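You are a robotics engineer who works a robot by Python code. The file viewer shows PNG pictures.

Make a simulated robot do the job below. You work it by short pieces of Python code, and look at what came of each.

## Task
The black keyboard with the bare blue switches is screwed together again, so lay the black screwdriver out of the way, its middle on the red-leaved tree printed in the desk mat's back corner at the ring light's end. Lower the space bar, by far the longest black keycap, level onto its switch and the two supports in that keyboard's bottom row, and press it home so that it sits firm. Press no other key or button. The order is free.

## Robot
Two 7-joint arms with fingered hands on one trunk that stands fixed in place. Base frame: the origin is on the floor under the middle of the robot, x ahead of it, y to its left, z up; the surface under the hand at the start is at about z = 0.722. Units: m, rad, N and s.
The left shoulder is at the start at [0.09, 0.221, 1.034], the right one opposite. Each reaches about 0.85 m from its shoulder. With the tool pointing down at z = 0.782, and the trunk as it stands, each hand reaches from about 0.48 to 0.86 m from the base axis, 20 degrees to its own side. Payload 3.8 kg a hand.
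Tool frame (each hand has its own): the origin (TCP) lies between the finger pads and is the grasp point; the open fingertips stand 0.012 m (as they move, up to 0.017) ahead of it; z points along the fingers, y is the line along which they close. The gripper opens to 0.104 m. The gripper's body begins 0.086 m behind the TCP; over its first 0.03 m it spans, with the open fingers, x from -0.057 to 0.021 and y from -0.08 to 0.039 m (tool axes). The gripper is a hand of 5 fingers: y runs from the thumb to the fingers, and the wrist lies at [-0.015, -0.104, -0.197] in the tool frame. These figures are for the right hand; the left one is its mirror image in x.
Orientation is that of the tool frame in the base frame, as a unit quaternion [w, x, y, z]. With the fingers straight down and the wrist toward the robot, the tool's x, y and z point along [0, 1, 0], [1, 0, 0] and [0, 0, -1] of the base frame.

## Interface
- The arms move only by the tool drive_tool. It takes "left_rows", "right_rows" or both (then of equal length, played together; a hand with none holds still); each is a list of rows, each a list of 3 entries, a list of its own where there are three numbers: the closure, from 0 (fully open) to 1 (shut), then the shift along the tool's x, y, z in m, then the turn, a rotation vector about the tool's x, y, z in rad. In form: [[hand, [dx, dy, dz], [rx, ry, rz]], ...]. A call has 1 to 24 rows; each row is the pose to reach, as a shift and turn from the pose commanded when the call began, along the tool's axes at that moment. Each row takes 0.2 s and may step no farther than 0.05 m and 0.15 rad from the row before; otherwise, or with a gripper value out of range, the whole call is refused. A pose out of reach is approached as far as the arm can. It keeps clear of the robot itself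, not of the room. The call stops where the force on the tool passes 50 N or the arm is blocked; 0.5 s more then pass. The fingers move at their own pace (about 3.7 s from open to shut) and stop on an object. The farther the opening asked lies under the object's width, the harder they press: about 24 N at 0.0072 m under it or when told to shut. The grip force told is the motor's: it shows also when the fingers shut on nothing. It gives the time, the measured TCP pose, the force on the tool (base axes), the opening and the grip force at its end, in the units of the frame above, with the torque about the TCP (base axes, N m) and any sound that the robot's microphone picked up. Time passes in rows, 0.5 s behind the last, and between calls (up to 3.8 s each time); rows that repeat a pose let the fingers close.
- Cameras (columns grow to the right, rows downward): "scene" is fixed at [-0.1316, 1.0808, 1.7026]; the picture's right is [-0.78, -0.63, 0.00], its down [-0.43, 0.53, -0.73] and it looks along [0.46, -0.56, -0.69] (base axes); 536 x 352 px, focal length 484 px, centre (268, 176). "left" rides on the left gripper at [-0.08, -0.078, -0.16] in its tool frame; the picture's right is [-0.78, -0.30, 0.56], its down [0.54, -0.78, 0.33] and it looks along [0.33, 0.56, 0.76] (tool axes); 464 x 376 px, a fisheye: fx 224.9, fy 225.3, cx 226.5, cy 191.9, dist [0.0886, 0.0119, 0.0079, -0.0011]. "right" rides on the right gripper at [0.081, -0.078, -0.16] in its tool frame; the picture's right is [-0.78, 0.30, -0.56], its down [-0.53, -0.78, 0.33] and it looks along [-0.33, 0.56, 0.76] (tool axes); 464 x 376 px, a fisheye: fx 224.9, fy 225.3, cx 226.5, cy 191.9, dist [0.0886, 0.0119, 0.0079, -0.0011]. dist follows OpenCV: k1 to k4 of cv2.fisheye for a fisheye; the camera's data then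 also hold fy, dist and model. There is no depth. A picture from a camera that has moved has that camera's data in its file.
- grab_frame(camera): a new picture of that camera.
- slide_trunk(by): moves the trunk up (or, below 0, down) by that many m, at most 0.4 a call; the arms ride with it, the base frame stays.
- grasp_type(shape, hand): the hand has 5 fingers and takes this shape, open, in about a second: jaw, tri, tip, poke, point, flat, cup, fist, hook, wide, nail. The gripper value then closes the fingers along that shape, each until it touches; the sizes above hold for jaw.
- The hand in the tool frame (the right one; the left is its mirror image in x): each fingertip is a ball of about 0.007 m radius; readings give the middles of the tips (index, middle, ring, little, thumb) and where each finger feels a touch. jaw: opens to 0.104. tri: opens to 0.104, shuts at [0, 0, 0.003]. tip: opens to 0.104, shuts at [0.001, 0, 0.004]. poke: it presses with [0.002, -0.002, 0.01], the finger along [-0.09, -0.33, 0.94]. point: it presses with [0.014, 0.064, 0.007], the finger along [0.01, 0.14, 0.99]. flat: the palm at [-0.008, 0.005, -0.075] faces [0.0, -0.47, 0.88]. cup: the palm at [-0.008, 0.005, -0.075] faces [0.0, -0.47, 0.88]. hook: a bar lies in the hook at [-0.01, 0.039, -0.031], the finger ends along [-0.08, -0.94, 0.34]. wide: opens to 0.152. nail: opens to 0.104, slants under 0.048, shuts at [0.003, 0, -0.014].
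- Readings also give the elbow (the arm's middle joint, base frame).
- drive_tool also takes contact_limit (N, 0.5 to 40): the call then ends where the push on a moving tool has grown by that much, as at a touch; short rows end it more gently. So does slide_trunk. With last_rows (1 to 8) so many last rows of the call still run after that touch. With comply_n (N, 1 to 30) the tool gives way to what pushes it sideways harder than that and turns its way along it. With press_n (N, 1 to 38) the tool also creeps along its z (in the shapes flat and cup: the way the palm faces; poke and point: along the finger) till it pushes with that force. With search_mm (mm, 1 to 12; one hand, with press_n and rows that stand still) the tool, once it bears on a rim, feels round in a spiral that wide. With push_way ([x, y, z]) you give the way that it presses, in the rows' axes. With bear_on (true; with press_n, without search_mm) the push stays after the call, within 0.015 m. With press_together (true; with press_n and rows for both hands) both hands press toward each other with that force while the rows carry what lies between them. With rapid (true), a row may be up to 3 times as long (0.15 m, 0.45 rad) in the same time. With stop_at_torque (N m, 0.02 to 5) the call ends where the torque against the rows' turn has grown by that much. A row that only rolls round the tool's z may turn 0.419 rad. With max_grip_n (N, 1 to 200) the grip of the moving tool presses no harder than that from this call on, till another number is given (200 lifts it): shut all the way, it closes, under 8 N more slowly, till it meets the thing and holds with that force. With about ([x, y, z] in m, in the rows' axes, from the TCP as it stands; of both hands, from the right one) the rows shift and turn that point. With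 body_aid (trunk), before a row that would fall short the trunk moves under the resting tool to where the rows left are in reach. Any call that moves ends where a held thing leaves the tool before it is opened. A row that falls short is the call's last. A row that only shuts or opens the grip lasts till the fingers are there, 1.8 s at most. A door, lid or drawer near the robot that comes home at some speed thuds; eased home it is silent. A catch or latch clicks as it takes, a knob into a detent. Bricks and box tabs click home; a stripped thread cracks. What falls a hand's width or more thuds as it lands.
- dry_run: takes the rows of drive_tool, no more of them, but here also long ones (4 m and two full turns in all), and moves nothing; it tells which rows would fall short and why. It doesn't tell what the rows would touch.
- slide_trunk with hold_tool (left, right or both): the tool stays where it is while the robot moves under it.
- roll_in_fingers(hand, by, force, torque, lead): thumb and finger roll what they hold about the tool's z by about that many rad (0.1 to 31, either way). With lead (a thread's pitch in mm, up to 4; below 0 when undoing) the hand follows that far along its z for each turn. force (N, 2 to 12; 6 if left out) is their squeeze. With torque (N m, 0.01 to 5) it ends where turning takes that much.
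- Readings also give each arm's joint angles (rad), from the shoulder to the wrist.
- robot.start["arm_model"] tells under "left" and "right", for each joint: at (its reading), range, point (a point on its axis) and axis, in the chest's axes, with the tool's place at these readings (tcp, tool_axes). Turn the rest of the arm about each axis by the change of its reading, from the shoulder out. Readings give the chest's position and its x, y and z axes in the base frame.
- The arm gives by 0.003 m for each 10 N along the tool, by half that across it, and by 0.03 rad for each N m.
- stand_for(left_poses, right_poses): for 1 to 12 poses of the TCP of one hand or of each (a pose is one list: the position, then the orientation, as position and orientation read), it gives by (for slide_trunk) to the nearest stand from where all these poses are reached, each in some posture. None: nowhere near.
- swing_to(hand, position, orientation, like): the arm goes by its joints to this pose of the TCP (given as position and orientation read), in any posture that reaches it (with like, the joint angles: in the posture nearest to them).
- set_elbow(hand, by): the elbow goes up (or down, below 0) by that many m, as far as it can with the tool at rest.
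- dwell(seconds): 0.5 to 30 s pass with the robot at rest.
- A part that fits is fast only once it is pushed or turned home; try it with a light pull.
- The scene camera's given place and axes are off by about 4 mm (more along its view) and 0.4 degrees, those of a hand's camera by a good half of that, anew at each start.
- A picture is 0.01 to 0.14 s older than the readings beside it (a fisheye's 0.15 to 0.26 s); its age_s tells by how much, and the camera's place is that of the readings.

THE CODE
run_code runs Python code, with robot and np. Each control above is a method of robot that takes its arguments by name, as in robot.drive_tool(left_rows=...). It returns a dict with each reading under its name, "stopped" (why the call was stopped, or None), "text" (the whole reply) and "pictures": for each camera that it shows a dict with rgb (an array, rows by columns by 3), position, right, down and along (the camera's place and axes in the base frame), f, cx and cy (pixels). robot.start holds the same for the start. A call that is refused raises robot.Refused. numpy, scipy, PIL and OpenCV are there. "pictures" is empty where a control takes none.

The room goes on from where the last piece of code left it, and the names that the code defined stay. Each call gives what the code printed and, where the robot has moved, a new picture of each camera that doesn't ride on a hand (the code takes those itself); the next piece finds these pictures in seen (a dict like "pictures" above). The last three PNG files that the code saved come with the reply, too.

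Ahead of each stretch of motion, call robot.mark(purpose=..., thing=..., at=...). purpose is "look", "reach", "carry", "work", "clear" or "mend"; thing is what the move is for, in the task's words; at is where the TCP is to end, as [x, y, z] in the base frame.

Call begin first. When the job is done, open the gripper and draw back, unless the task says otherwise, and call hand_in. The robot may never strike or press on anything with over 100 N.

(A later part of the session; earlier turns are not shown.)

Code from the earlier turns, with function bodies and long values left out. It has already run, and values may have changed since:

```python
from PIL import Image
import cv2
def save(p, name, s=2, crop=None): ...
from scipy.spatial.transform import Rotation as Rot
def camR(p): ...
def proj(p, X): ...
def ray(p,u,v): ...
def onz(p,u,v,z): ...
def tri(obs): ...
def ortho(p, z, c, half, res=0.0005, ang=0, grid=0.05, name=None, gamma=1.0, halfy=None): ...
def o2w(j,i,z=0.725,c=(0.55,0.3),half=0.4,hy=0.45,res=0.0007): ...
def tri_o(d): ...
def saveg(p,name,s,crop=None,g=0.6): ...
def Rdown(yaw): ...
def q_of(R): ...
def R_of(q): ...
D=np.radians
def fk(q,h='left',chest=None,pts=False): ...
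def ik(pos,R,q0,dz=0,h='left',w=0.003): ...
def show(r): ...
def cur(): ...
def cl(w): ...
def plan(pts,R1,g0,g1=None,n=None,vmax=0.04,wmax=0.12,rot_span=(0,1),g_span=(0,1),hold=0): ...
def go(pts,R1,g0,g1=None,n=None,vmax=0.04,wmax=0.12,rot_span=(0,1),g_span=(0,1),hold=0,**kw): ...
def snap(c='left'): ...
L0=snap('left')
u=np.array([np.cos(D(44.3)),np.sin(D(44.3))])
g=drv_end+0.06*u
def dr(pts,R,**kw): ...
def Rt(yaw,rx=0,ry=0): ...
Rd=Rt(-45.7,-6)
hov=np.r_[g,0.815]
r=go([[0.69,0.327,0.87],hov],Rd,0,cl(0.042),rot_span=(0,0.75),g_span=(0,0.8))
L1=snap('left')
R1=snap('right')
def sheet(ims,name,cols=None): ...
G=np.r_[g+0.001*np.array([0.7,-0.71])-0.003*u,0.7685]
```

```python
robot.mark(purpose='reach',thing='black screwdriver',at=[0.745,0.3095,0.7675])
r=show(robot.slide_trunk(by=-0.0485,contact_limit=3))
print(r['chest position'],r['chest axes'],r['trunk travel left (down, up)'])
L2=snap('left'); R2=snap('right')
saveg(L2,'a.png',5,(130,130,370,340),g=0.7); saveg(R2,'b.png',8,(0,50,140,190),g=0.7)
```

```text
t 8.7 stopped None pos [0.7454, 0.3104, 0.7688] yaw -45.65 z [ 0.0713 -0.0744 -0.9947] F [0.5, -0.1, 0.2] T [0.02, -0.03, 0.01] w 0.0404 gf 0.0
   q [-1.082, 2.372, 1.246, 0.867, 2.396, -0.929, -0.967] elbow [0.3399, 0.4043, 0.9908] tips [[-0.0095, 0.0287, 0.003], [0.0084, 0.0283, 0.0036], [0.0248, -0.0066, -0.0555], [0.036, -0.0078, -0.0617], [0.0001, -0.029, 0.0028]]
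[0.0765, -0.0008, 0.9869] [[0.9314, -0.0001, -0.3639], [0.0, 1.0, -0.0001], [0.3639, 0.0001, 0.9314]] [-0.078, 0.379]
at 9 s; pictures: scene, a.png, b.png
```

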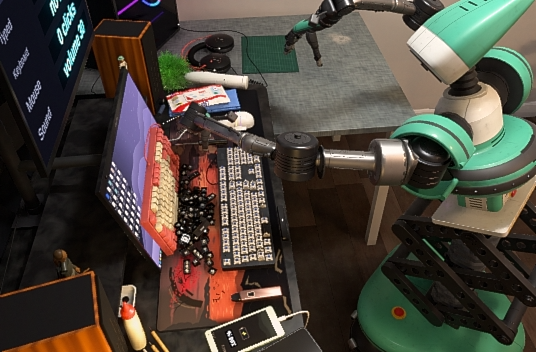

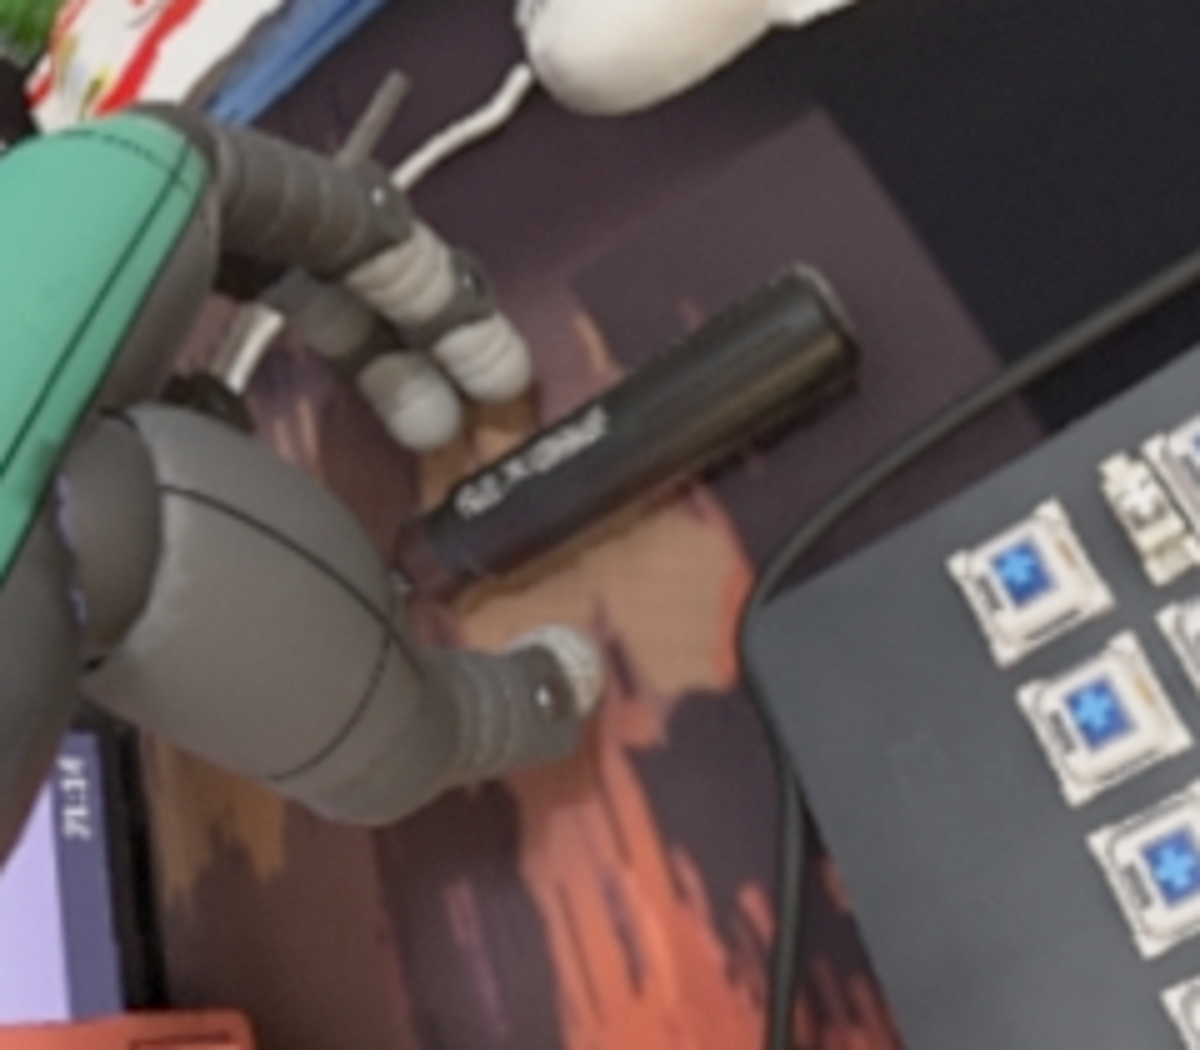

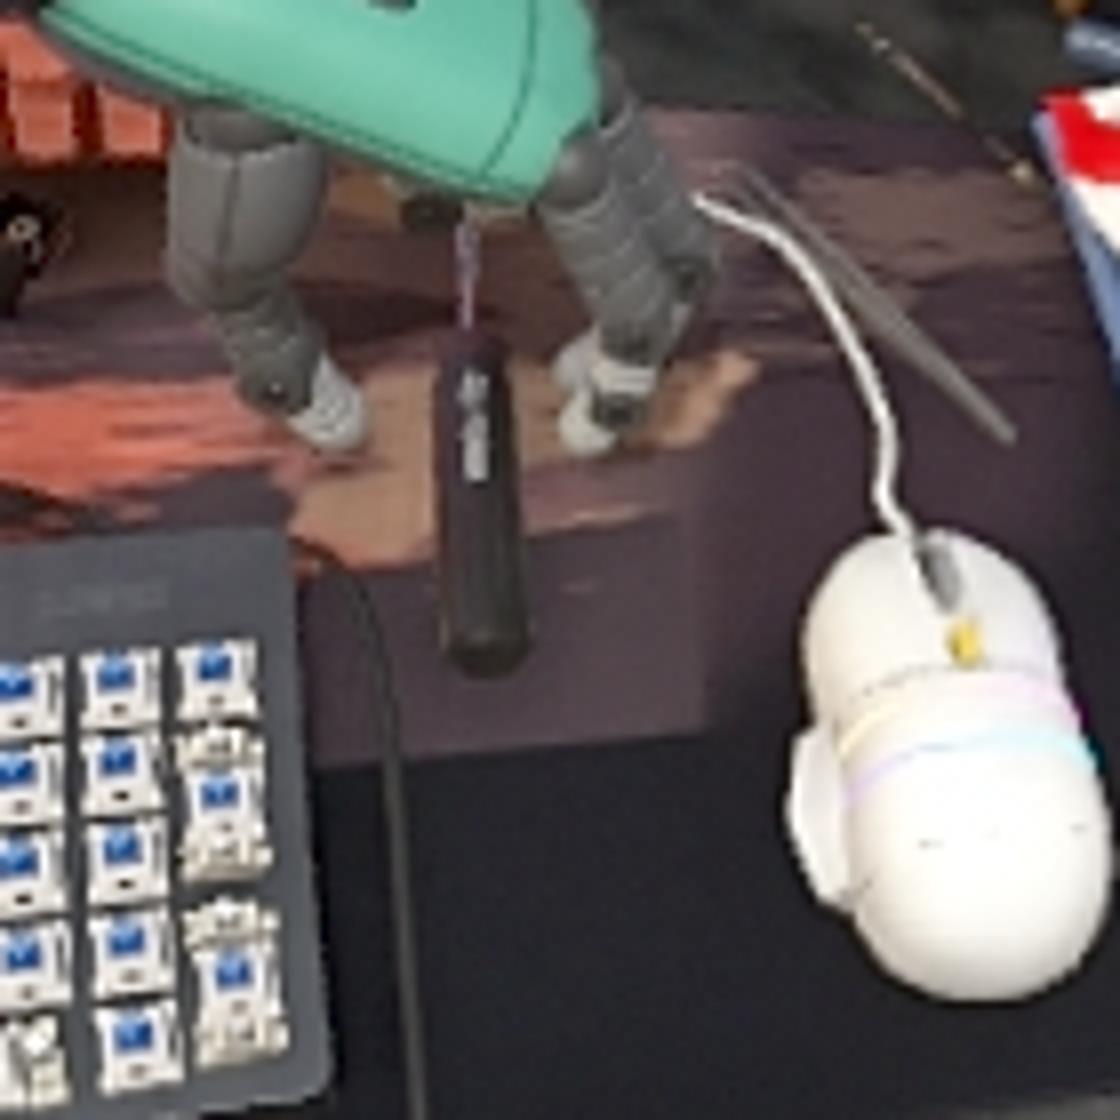

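```python
def gray(I): return cv2.cvtColor(np.asarray(I),cv2.COLOR_RGB2GRAY).astype(np.float32)
def shift(p1,p2,z,c,half,res=0.0003,ang=D(44.3)):
    A=gray(ortho(p1,z,c,half,res,ang,grid=0)); B=gray(ortho(p2,z,c,half+0.009,res,ang,grid=0))
    m=cv2.matchTemplate(B,A,cv2.TM_CCOEFF_NORMED); _,v,_,l=cv2.minMaxLoc(m)
    return np.round((np.array(l)-(B.shape[0]-A.shape[0])/2)*res*1000,1),round(v,2)
vleft=np.array([-u[1],u[0]])
for z in (0.749,0.752,0.755,0.758):
    c1=g+0.03*vleft-0.017*u; c2=g-0.04*vleft-0.075*u
    print(z,shift(L1,R1,z,g+0.04*vleft-0.005*u,0.017),shift(L1,L2,z,g+0.07*vleft+0.005*u,0.017),shift(L2,R2,z,c2,0.015),shift(L1,L2,z,c2,0.015),shift(L1,R2,z,c2,0.015))
sheet([ortho(p,0.764,g,0.09,0.0003,D(44.3),grid=0,gamma=0.6) for p in (L1,L2,R2)],'b.png')
p0,_=cur()
print(dr([p0+[0,0,-0.003]],Rd))
print(dr([p0+[-0.005,-0.005,0.07],[0.5,0.5,0.87],[0.39,0.685,0.85],[0.39,0.685,0.77]],Rd))
```

```text
0.749 (array([-3. , -4.5]), 0.98) (array([0.3, 0. ]), 0.99) (array([-4.5, -5.7]), 0.99) (array([0.6, 0.3]), 1.0) (array([-3.9, -5.7]), 0.99)
0.752 (array([-2.1, -3.6]), 0.98) (array([0.3, 0.3]), 0.99) (array([-2.4, -3.9]), 0.99) (array([0. , 0.3]), 0.99) (array([-2.1, -3.9]), 0.99)
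0.755 (array([-1.2, -2.4]), 0.99) (array([0. , 0.6]), 0.98) (array([-0.3, -2.1]), 0.99) (array([-0.6,  0.3]), 0.99) (array([-0.6, -2.1]), 0.99)
0.758 (array([ 0. , -1.2]), 0.99) (array([-0.3,  0.9]), 0.97) (array([ 2.1, -0.3]), 0.99) (array([-1.2,  0.3]), 0.99) (array([ 0.9, -0.3]), 0.99)
every row is in reach
every row is in reach
at 9 s; pictures: scene, b.png
```

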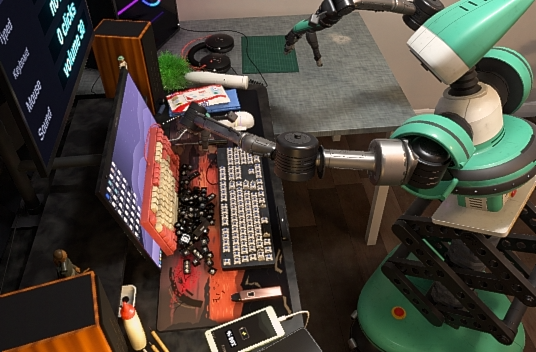

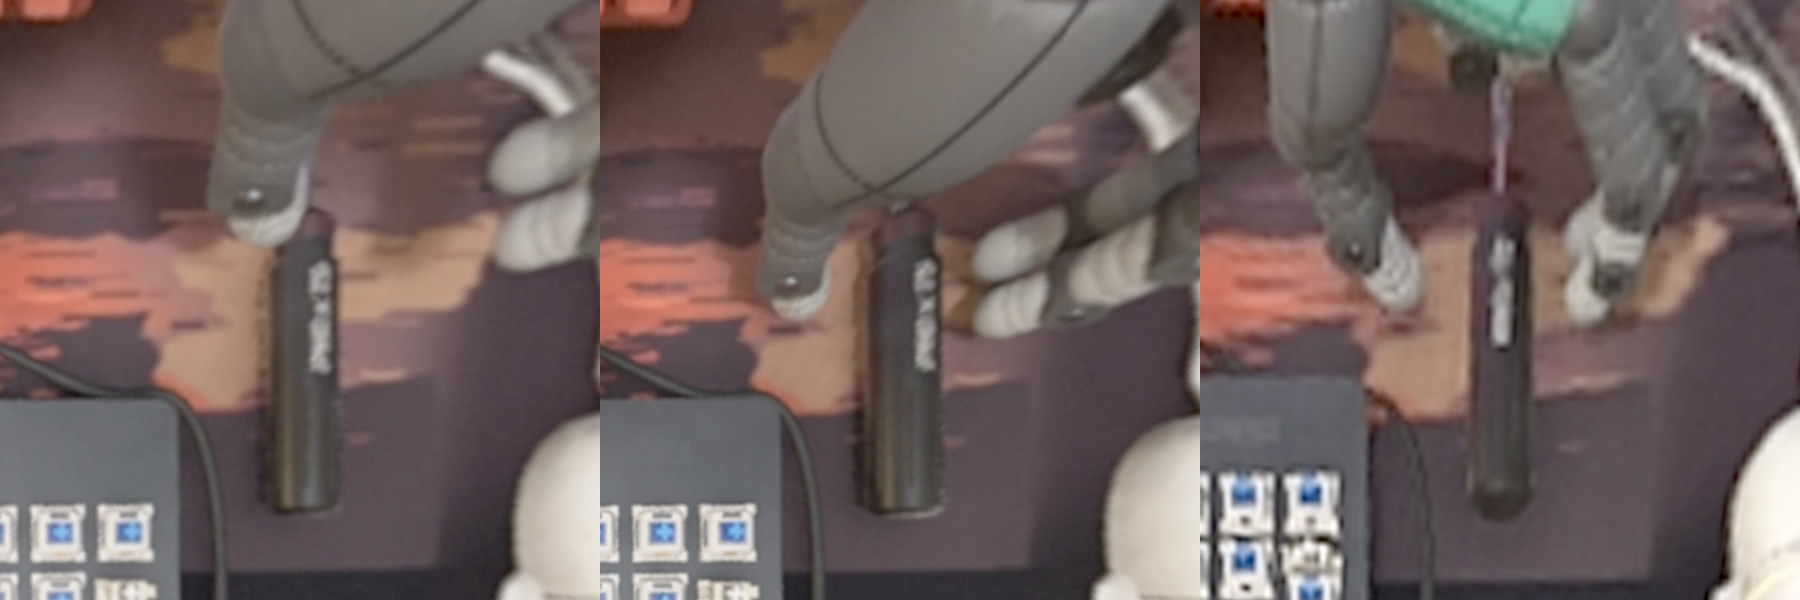

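```python
p0,_=cur()
G=p0+np.r_[-0.002*vleft-0.004*u,-0.004]
robot.mark(purpose='reach',thing='black screwdriver',at=[float(v) for v in G])
r=go([G],Rd,cl(0.042),cl(0.032),n=4,contact_limit=2)
dzz=-0.001 if r['stopped'] else 0
r=show(robot.drive_tool(left_rows=[[1,[0,0,dzz],[0,0,0]]]*2,max_grip_n=12))
print(r['text'])
L3=snap('left'); R3=snap('right')
saveg(L3,'a.png',4,(130,130,370,340),g=0.7); saveg(R3,'b.png',6,(0,50,140,190),g=0.7)
```

```text
t 10.2 stopped stopped in row 4 (left hand): the force on the tool changed by as much as was asked; the commanded pose now lies on the row's line, as far along as the tool got pos [0.7441, 0.3053, 0.7685] yaw -45.65 z [ 0.0713 -0.0744 -0.9947] F [1.2, -0.2, 3.1] T [0.04, 0.07, 0.01] w 0.0335 gf 0.1
   q [-1.079, 2.367, 1.241, 0.894, 2.391, -0.913, -0.951] elbow [0.3431, 0.4063, 0.9908] tips [[-0.0087, 0.0235, 0.004], [0.0098, 0.0243, 0.0038], [0.0248, -0.0066, -0.0555], [0.036, -0.0078, -0.0617], [-0.0003, -0.026, 0.0032]]
    {'left_touch': [None, None, None, None, [-0.0029, -0.0294, 0.0116]], "left joints allow a turn about the tool's z of": [0.175, -1.92], 'stopped in row 4 (left hand)': "the force on the tool changed by as much as was asked; the commanded pose now lies on the row's line, as far along as the tool got"}
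t 11.1 stopped None pos [0.7419, 0.3069, 0.7686] yaw -45.5 z [ 0.0714 -0.0744 -0.9947] F [-0.3, 1.2, 4.7] T [0.04, 0.08, 0.03] w 0.0105 gf 0.1
   q [-1.077, 2.365, 1.239, 0.894, 2.389, -0.916, -0.951] elbow [0.3402, 0.4053, 0.9897] tips [[-0.0084, 0.012, 0.0053], [0.0084, 0.0129, 0.0041], [0.0248, -0.0066, -0.0555], [0.036, -0.0078, -0.0617], [0.0002, -0.0199, 0.0038]]
    {'left_touch': [[-0.0093, 0.0056, 0.0053], [0.0094, 0.0062, 0.0048], None, None, [-0.0018, -0.0197, 0.0106]], "left joints allow a turn about the tool's z of": [0.175, -1.92]}
time: 11.1
left_position: [0.7419, 0.3069, 0.7686]
left_orientation: [0.048, 0.924, 0.378, 0.019]
left_contact_force: [-0.3, 1.2, 4.7]
left_torque: [0.04, 0.08, 0.03]
left_gripper_width: 0.0105
left_grip_force: 0.1
left_shape: tri
left_fingertips: [[-0.0084, 0.012, 0.0053], [0.0084, 0.0129, 0.0041], [0.0248, -0.0066, -0.0555], [0.036, -0.0078, -0.0617], [0.0002, -0.0199, 0.0038]]
left_touch: [[-0.0093, 0.0056, 0.0053], [0.0094, 0.0062, 0.0048], -, -, [-0.0018, -0.0197, 0.0106]]
left_joint angles: [-1.077, 2.365, 1.239, 0.894, 2.389, -0.916, -0.951]
left_elbow: [0.3402, 0.4053, 0.9897]
right_position: [0.6002, 0.0184, 0.9783]
right_orientation: [0.0, 0.708, 0.706, 0.0]
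right_contact_force: [-0.8, -0.2, 0.1]
right_torque: [0.05, 0.03, 0.02]
right_gripper_width: 0.1039
right_grip_force: 0.1
right_shape: jaw
right_fingertips: [[0.0054, 0.0577, 0.0022], [-0.0114, 0.0586, 0.0041], [-0.0282, 0.0587, -0.0003], [-0.0425, 0.0564, -0.0185], [0.0011, -0.0597, 0.002]]
right_joint angles: [2.26, 0.321, -1.365, 1.529, -1.887, 1.653, -1.979]
right_elbow: [0.3813, -0.2852, 1.0674]
left joints allow a turn about the tool's z of: [0.175, -1.92]
trunk travel left (down, up): [-0.078, 0.378]
chest position: [0.0763, 0.0003, 0.9869]
chest axes: [[0.9319, 0.0002, -0.3627], [-0.0001, 1.0, 0.0001], [0.3627, 0.0, 0.9319]]
at 11 s; pictures: scene, a.png, b.png
```

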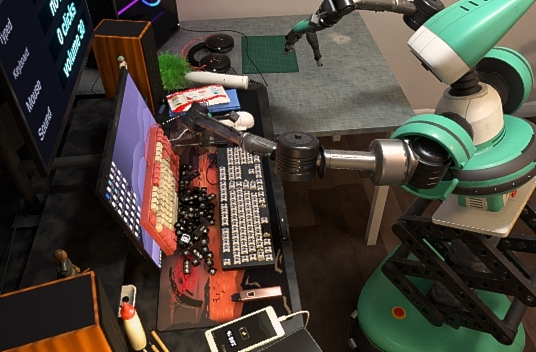

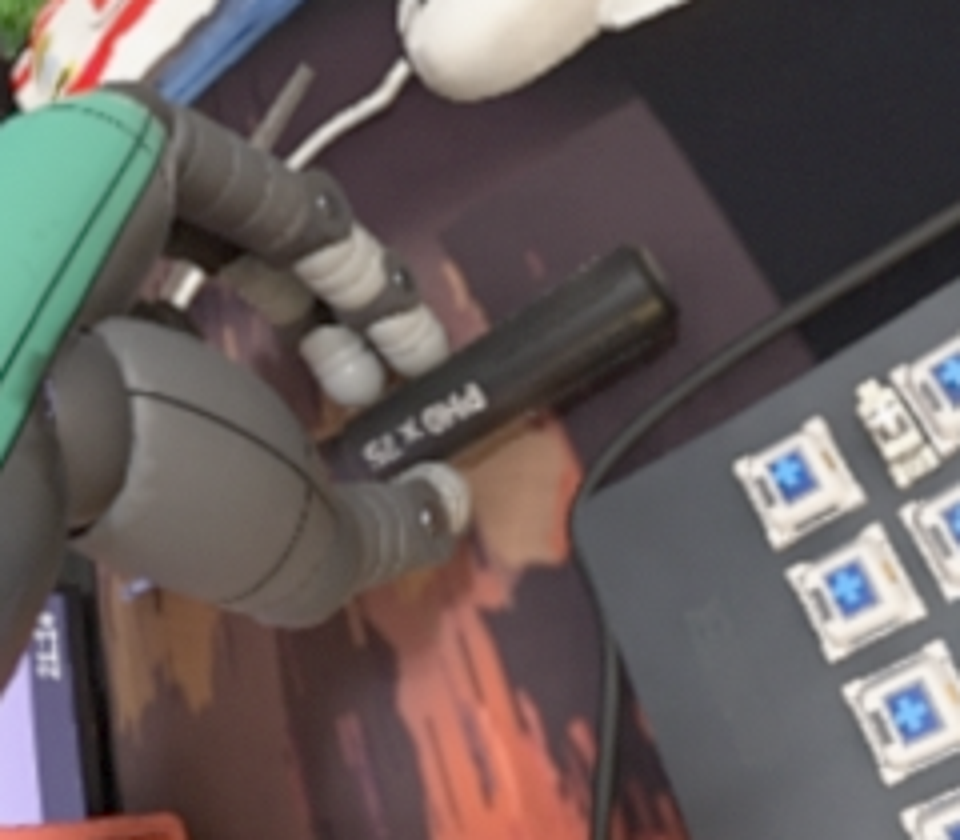

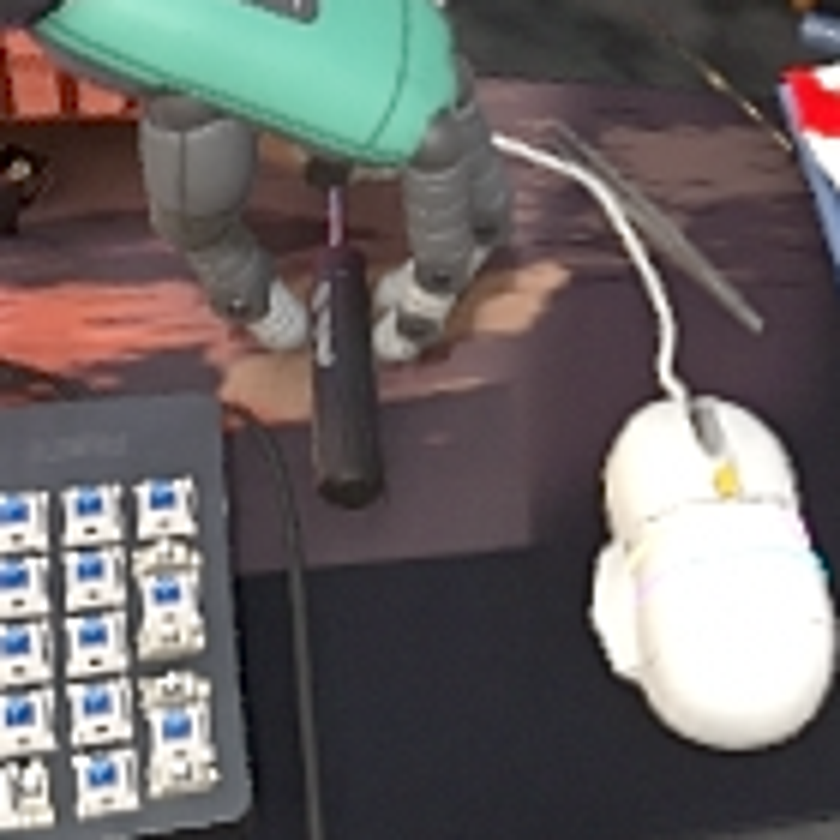

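```python
r=show(robot.drive_tool(left_rows=[[1,[0,0,-0.0008],[0,0,0]],[1,[0,0,-0.0015],[0,0,0]],[1,[0,0,-0.0015],[0,0,0]]],max_grip_n=12))
L3=snap('left'); R3=snap('right')
saveg(L3,'a.png',4,(130,130,370,340),g=0.7); saveg(R3,'b.png',6,(0,50,140,190),g=0.7)
SC=snap('scene')
sheet([ortho(p,0.7545,(0.41,0.70),0.16,0.0004,D(44.3),grid=0.05,gamma=0.6) for p in (SC,L0)],'c.png')
```

```text
t 12.9 stopped None pos [0.743, 0.3062, 0.7688] yaw -45.49 z [ 0.0704 -0.077  -0.9945] F [-1.5, -0.4, 2.3] T [0.03, 0.03, 0.0] w 0.0094 gf 11.8
   q [-1.079, 2.367, 1.241, 0.892, 2.391, -0.915, -0.953] elbow [0.3402, 0.4053, 0.9897] tips [[-0.0094, 0.0109, 0.0053], [0.0086, 0.0114, 0.004], [0.0255, -0.0043, -0.0651], [0.0369, -0.0055, -0.0699], [0.0, -0.0173, 0.0043]]
    {'left_touch': [[-0.0086, 0.0063, 0.0056], [0.0081, 0.0069, 0.0055], None, None, [-0.0006, -0.0142, 0.0047]], "left joints allow a turn about the tool's z of": [0.175, -1.92]}
at 13 s; pictures: scene, a.png, b.png, c.png
```

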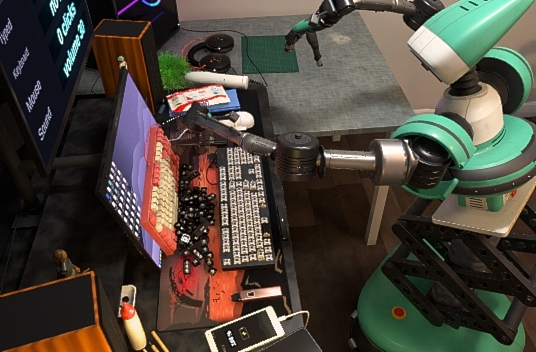

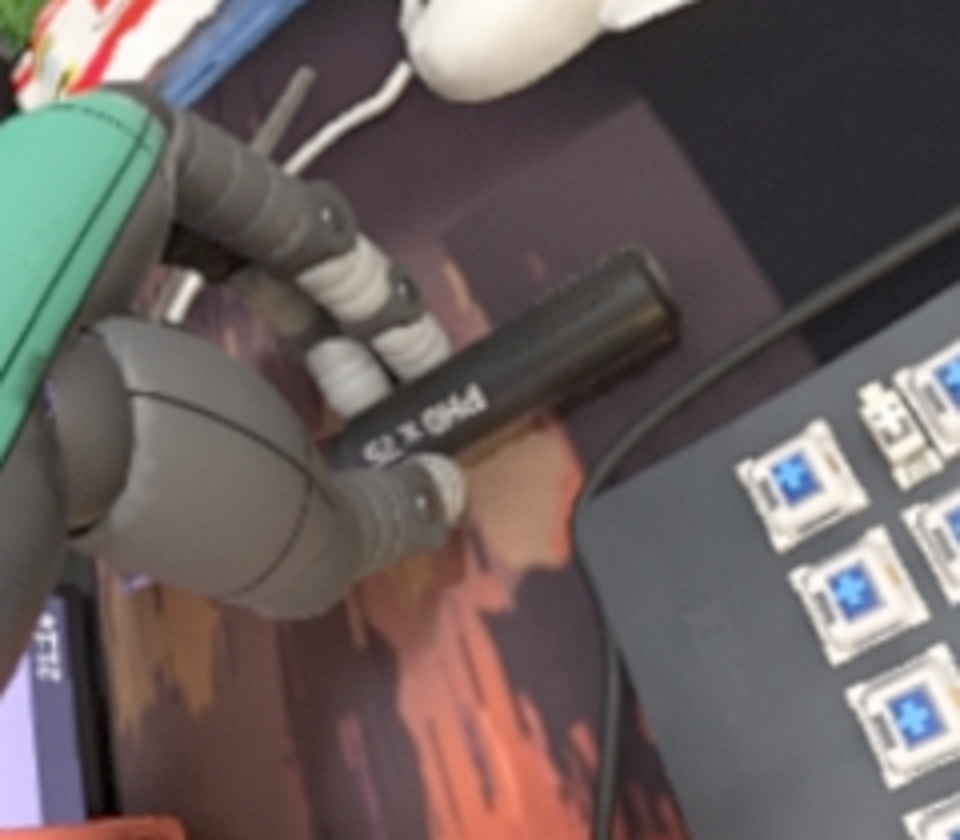

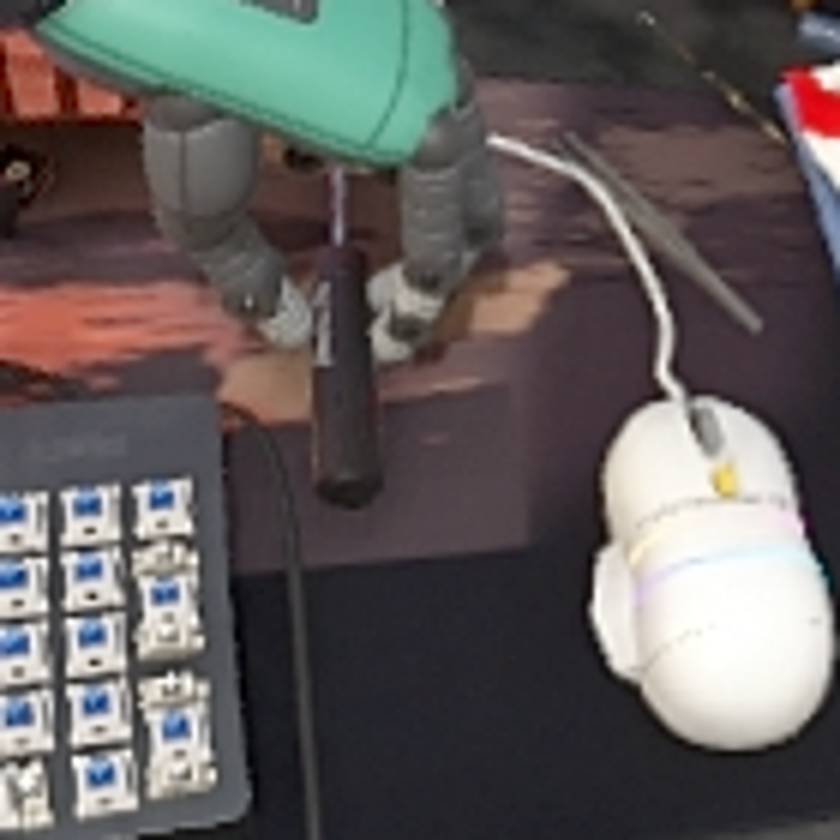

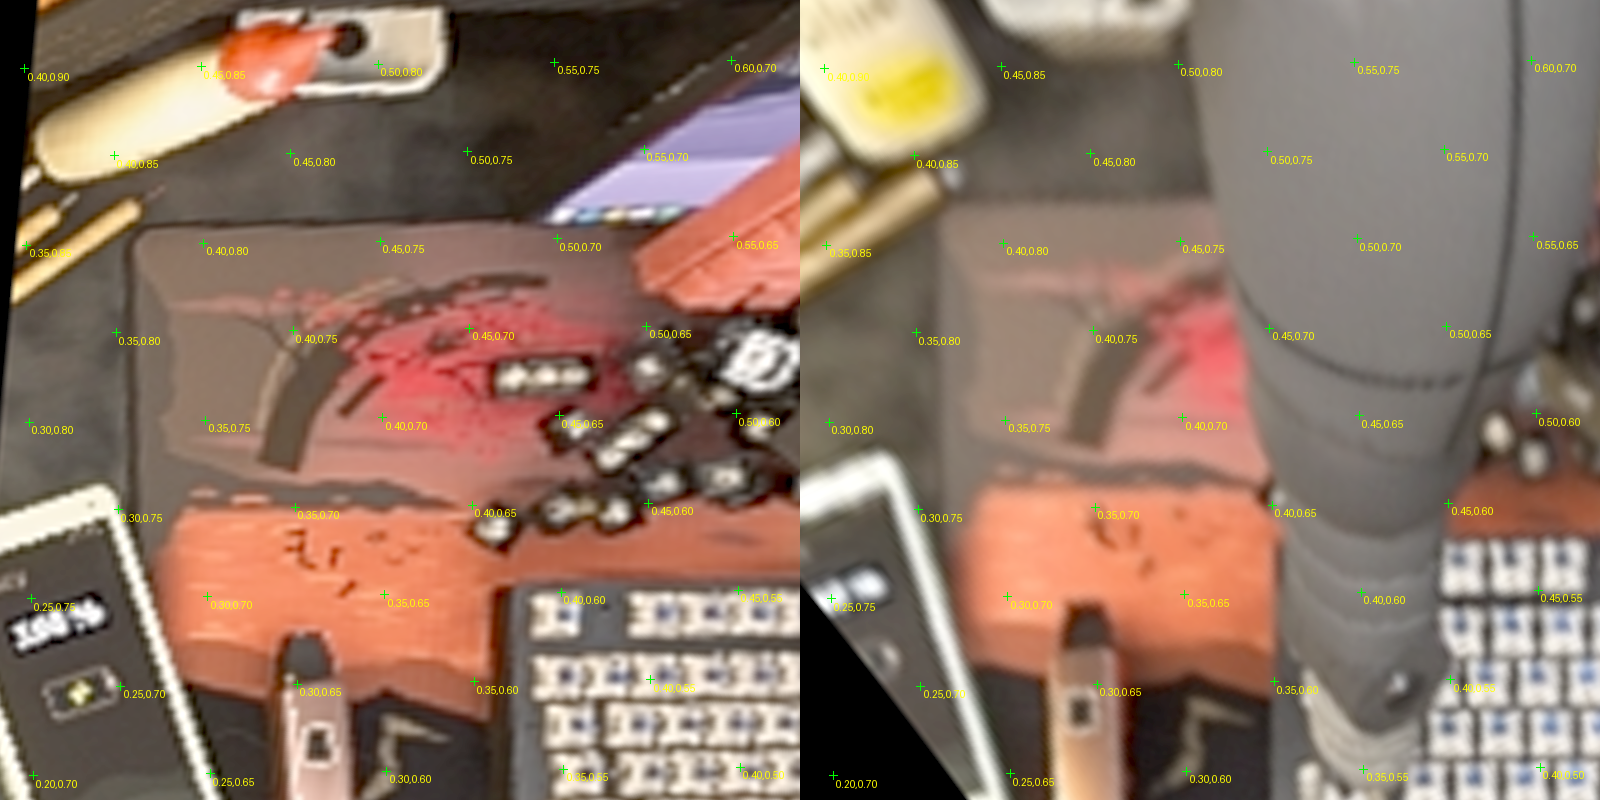

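```python
Rp=Rt(-43,-6); TP=np.array([0.406,0.703,0.769])
path=[cur()[0]+[-0.002,-0.002,0.04],[0.665,0.29,0.85],[0.385,0.62,0.85],TP+[0,0,0.04]]
print(dr(path,Rp,rot_span=(0.1,0.9)),dr(path+[TP],Rp,rot_span=(0.1,0.9)))
rows=plan(path,Rp,1,rot_span=(0.1,0.9)); print(len(rows),max(np.linalg.norm(np.diff([r_[1] for r_ in rows],axis=0),axis=1)))
for t_ in ([0.015,-0.104,-0.197],[0.015,-0.16,-0.25],[0.015,-0.2,-0.2],[-0.1,-0.1,-0.18]):
    X=TP+[0,0,0.04]+Rp@np.array(t_); print(X,proj(SC,X),proj(L0,X))
ortho(L0,0.7545,(0.35,0.85),0.35,0.0007,D(44.3),grid=0.1,gamma=0.6,name='a.png')
```

```text
every row is in reach every row is in reach
24 0.04086863945772387
[0.3255 0.7986 0.994 ] [[168.1176 271.1272]] [[ 76.7027 360.074 ]]
[0.2807 0.8403 1.0409] [[163.5505 285.0719]] [[ 44.2822 390.897 ]]
[0.2555 0.8639 0.987 ] [[168.0371 321.7634]] [[ 71.4639 400.142 ]]
[0.2513 0.7105 0.9776] [[233.1917 266.7334]] [[116.3233 404.5315]]
at 13 s; pictures: scene, a.png
```

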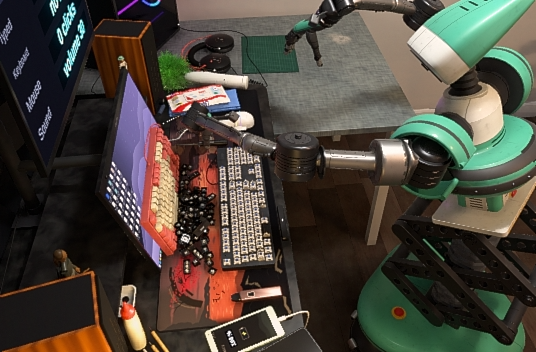

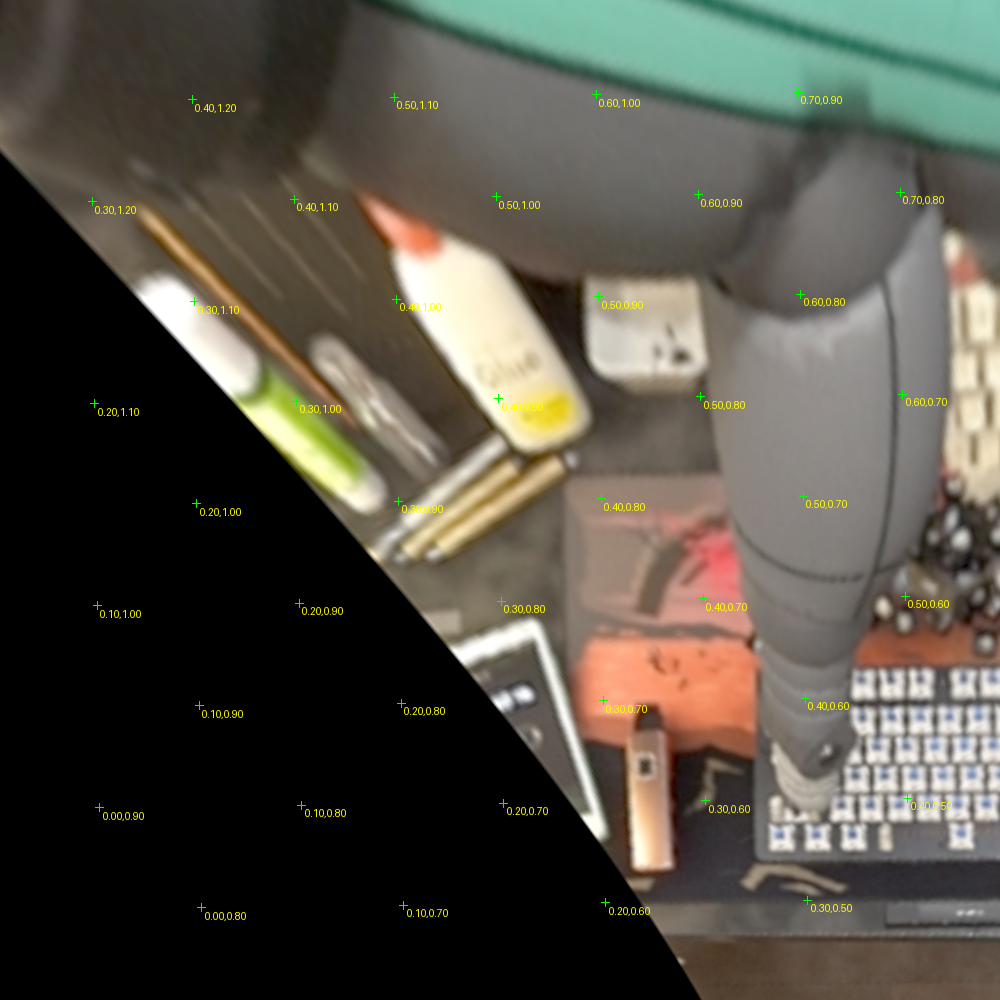

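```python
robot.mark(purpose='carry',thing='black screwdriver',at=[float(v) for v in TP])
r=go(path,Rp,1,rot_span=(0.1,0.9))
L4=snap('left'); SC=snap('scene')
saveg(L4,'a.png',2.5,g=0.7); saveg(SC,'b.png',5,(100,160,340,352),g=0.7)
ortho(L4,0.7545,(0.41,0.70),0.16,0.0004,D(44.3),grid=0.05,gamma=0.6,name='c.png')
```

```text
t 18.4 stopped None pos [0.4075, 0.7039, 0.8061] yaw -43.16 z [ 0.0805 -0.0653 -0.9946] F [-0.1, 0.5, 0.2] T [-0.01, 0.0, 0.01] w 0.0094 gf 12.1
   q [-0.684, 1.679, 0.988, 0.492, 2.403, -1.688, -1.689] elbow [0.1713, 0.5112, 0.9857] tips [[-0.0094, 0.0109, 0.0053], [0.0086, 0.0114, 0.004], [0.0253, -0.0033, -0.0658], [0.0369, -0.0055, -0.0699], [0.0, -0.0173, 0.0043]]
    {'left_touch': [[-0.0095, 0.0062, 0.0052], [0.0084, 0.0064, 0.0042], None, None, [0.0001, -0.0133, 0.0038]], "left joints allow a turn about the tool's z of": [0.0, -3.84]}
at 18 s; pictures: scene, a.png, b.png, c.png
```

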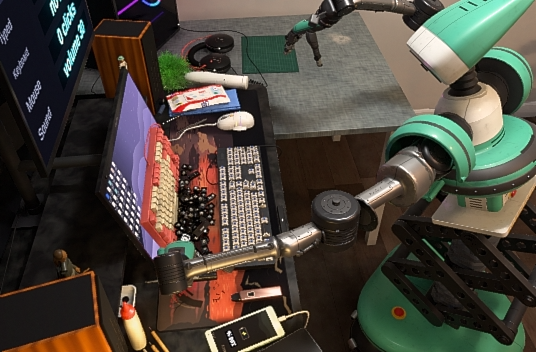

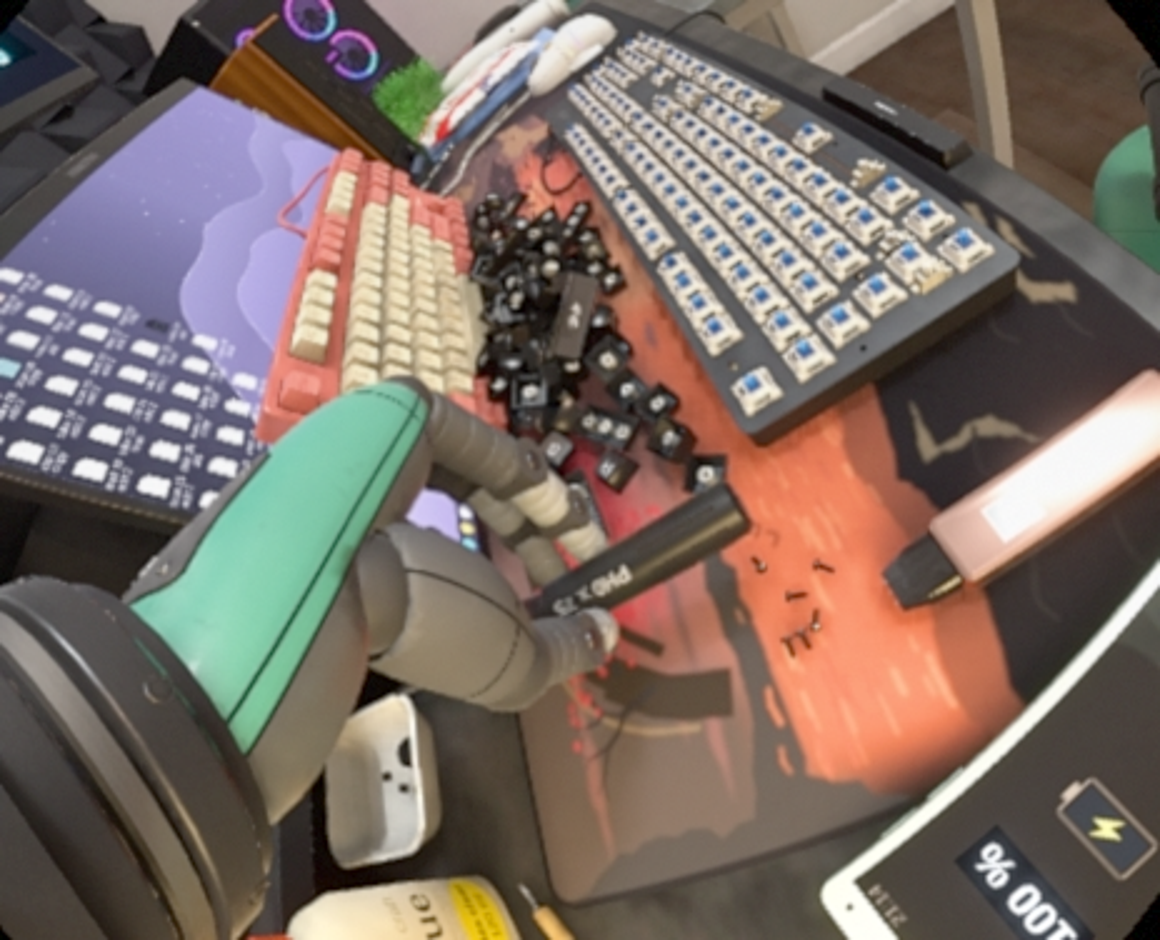

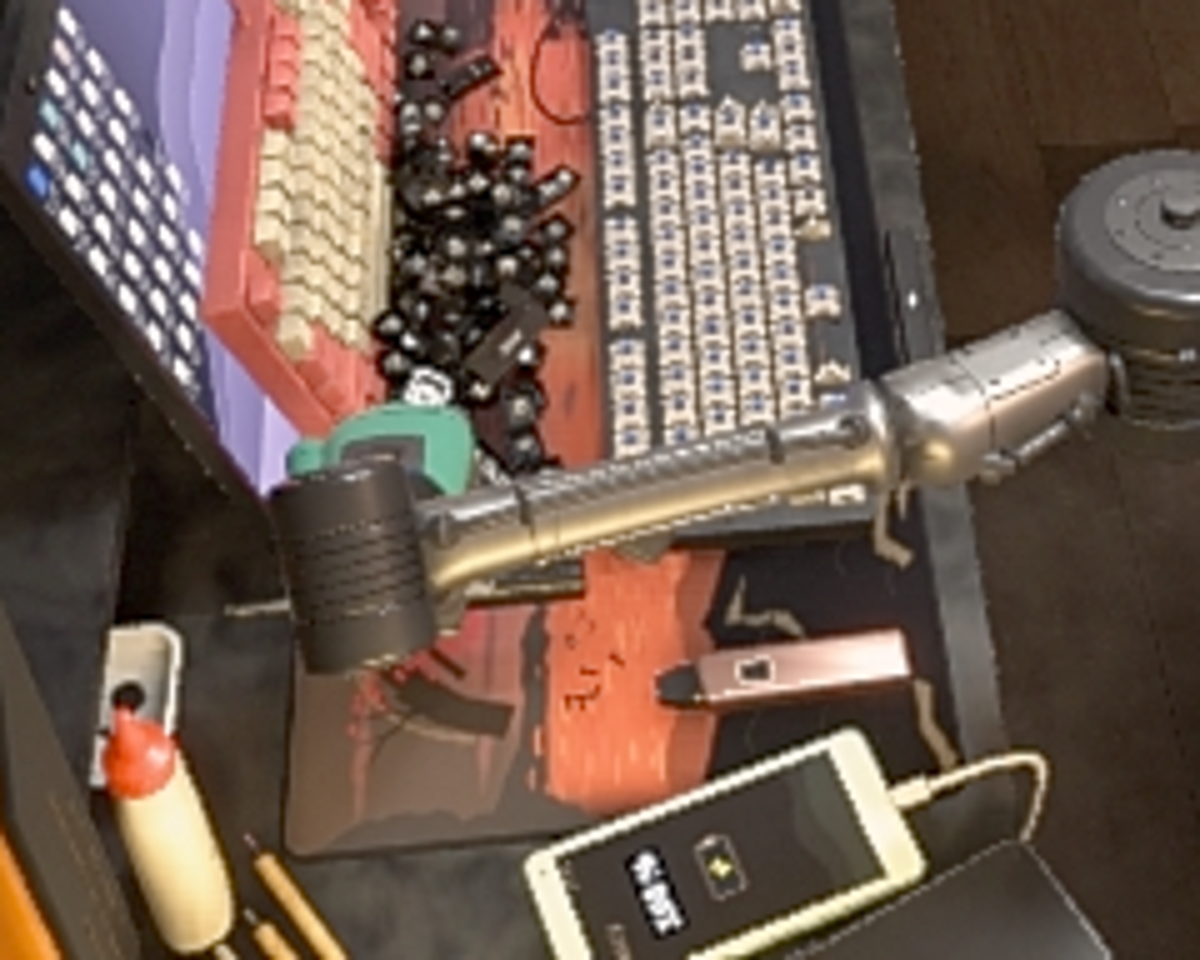

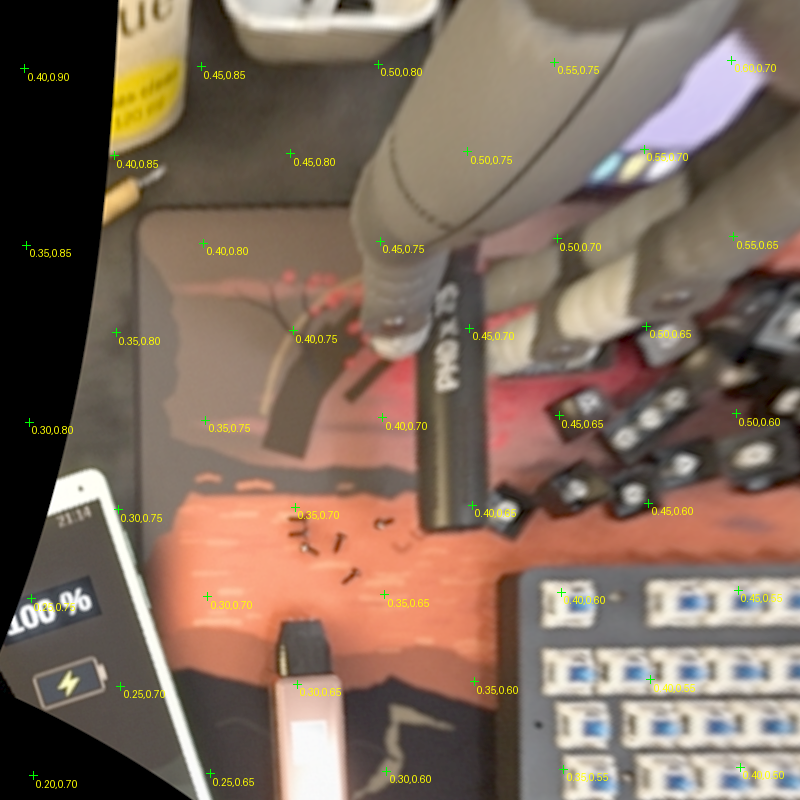

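```python
Rp=Rt(-38,-5)
mid=np.array([0.41,0.70])+0.031*u+0.0012*vleft
TP=np.r_[mid-(Rp@np.array([0.022,-0.004,0.005]))[:2],0.769]; print(TP)
print(dr([TP+[0,0,0.018],TP+[0,0,-0.003]],Rp,rot_span=(0,0.6),n=12))
robot.mark(purpose='carry',thing='black screwdriver',at=[float(v) for v in TP])
r=go([TP+[0,0,0.018],TP+[0,0,-0.004]],Rp,1,rot_span=(0,0.6),n=14,contact_limit=2)
L5=snap('left')
saveg(L5,'a.png',2.5,g=0.7)
ortho(L5,0.7545,(0.41,0.70),0.16,0.0004,D(44.3),grid=0.05,gamma=0.6,name='c.png')
```

```text
[0.4206 0.703  0.769 ]
every row is in reach
t 21.6 stopped stopped in row 13 (left hand): the force on the tool changed by as much as was asked; the commanded pose now lies on the row's line, as far along as the tool got pos [0.4202, 0.7038, 0.7687] yaw -37.99 z [ 0.0709 -0.0588 -0.9958] F [-0.6, -1.2, 0.2] T [-0.04, 0.0, 0.01] w 0.0088 gf 11.7
   q [-0.759, 1.648, 0.937, 0.578, 2.492, -1.532, -1.641] elbow [0.1651, 0.5112, 0.9755] tips [[-0.0094, 0.0109, 0.0053], [0.0086, 0.0114, 0.004], [0.0253, -0.0033, -0.0658], [0.0369, -0.0055, -0.0699], [0.0, -0.0173, 0.0043]]
    {'left_touch': [[-0.0084, 0.0062, 0.0052], [0.0082, 0.0059, 0.0043], None, None, [0.0003, -0.0128, 0.0045]], "left joints allow a turn about the tool's z of": [0.0, -3.665], 'stopped in row 13 (left hand)': "the force on the tool changed by as much as was asked; the commanded pose now lies on the row's line, as far along as the tool got"}
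at 22 s; pictures: scene, a.png, c.png
```

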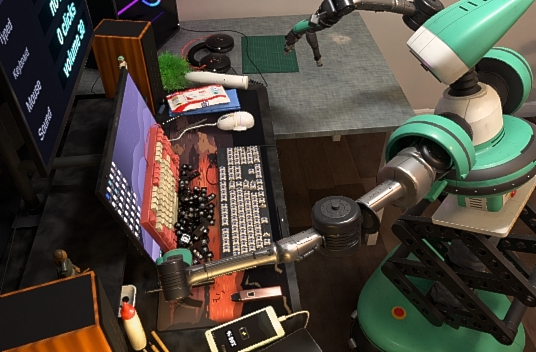

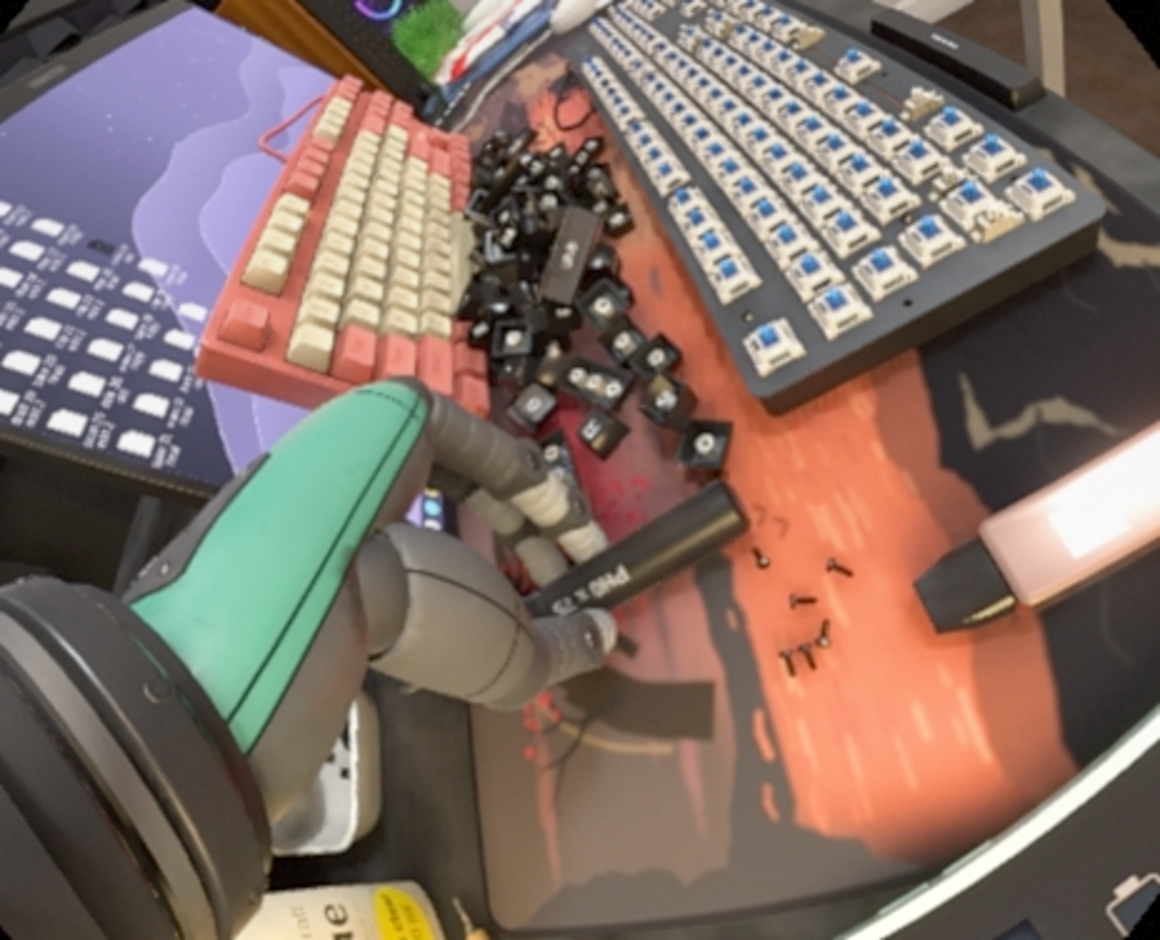

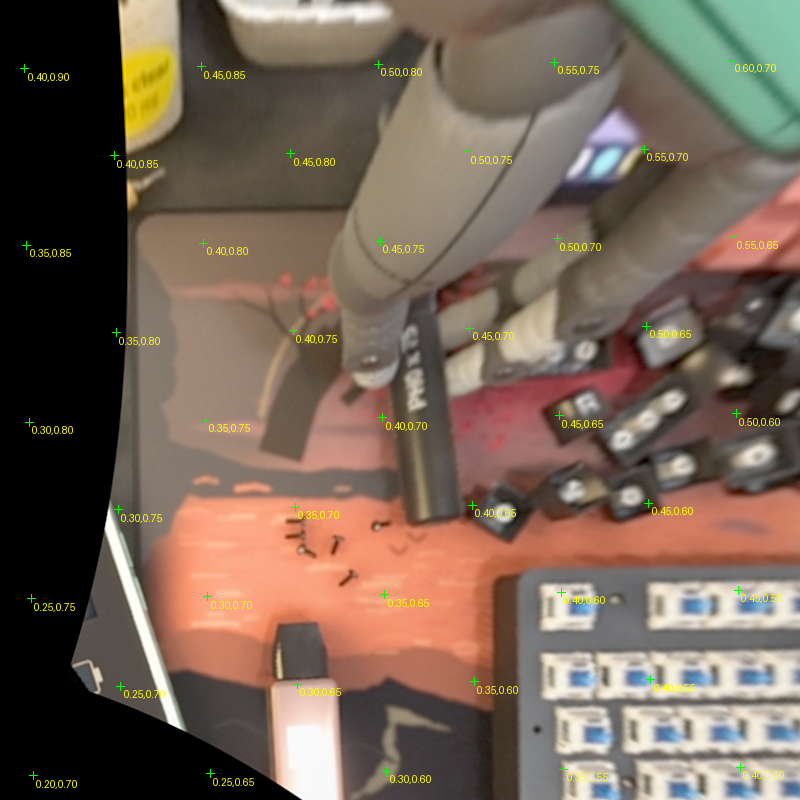

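```python
p0,R0=cur()
up=lambda dz,dy=0,back=0: [float(v) for v in R0.T@np.r_[-back*u,dz]+[0,dy,0]]
robot.mark(purpose='clear',thing='black screwdriver',at=[float(v) for v in p0+np.r_[-0.03*u,0.065]])
Z=[0,0,0]
rows=[[cl(0.016),up(0),Z],[cl(0.02),up(0),Z],[cl(0.024),up(0.0003,-0.0005),Z],[cl(0.028),up(0.0008,-0.0015),Z],[cl(0.03),up(0.001,-0.002),Z],[cl(0.03),up(0.002,-0.0025),Z],[cl(0.03),up(0.008,-0.0025),Z],[cl(0.03),up(0.02,-0.0025,0.002),Z],[cl(0.03),up(0.038,-0.002,0.01),Z],[cl(0.03),up(0.055,0,0.022),Z],[cl(0.03),up(0.065,0,0.03),Z]]
print(robot.dry_run(left_rows=rows)['text'][:200])
r=show(robot.drive_tool(left_rows=rows))
L6=snap('left')
saveg(L6,'a.png',2.5,g=0.7)
ortho(L6,0.764,(0.41,0.70),0.16,0.0004,D(44.3),grid=0.05,gamma=0.6,name='c.png')
```

```text
every row is in reach
left fingertips at the last pose, as now bent (base frame): [[0.402, 0.668, 0.83], [0.413, 0.681, 0.831], [0.407, 0.708, 0.9], [0.412, 0.719, 0.903], [0.385, 0.692, 0.829]]
t 25.1 stopped None pos [0.3991, 0.6828, 0.8355] yaw -38.0 z [ 0.0727 -0.0579 -0.9957] F [0.6, -0.1, -0.3] T [0.02, -0.01, -0.01] w 0.0313 gf 0.0
   q [-0.438, 1.445, 1.18, 0.89, 2.007, -1.681, -1.356] elbow [0.1113, 0.5128, 0.957] tips [[-0.0079, 0.0215, 0.0038], [0.0078, 0.0229, 0.0041], [0.0248, -0.0064, -0.056], [0.0372, -0.0079, -0.0618], [-0.0004, -0.0233, 0.0028]]
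    {"left joints allow a turn about the tool's z of": [0.349, -2.967]}
at 25 s; pictures: scene, a.png, c.png
```

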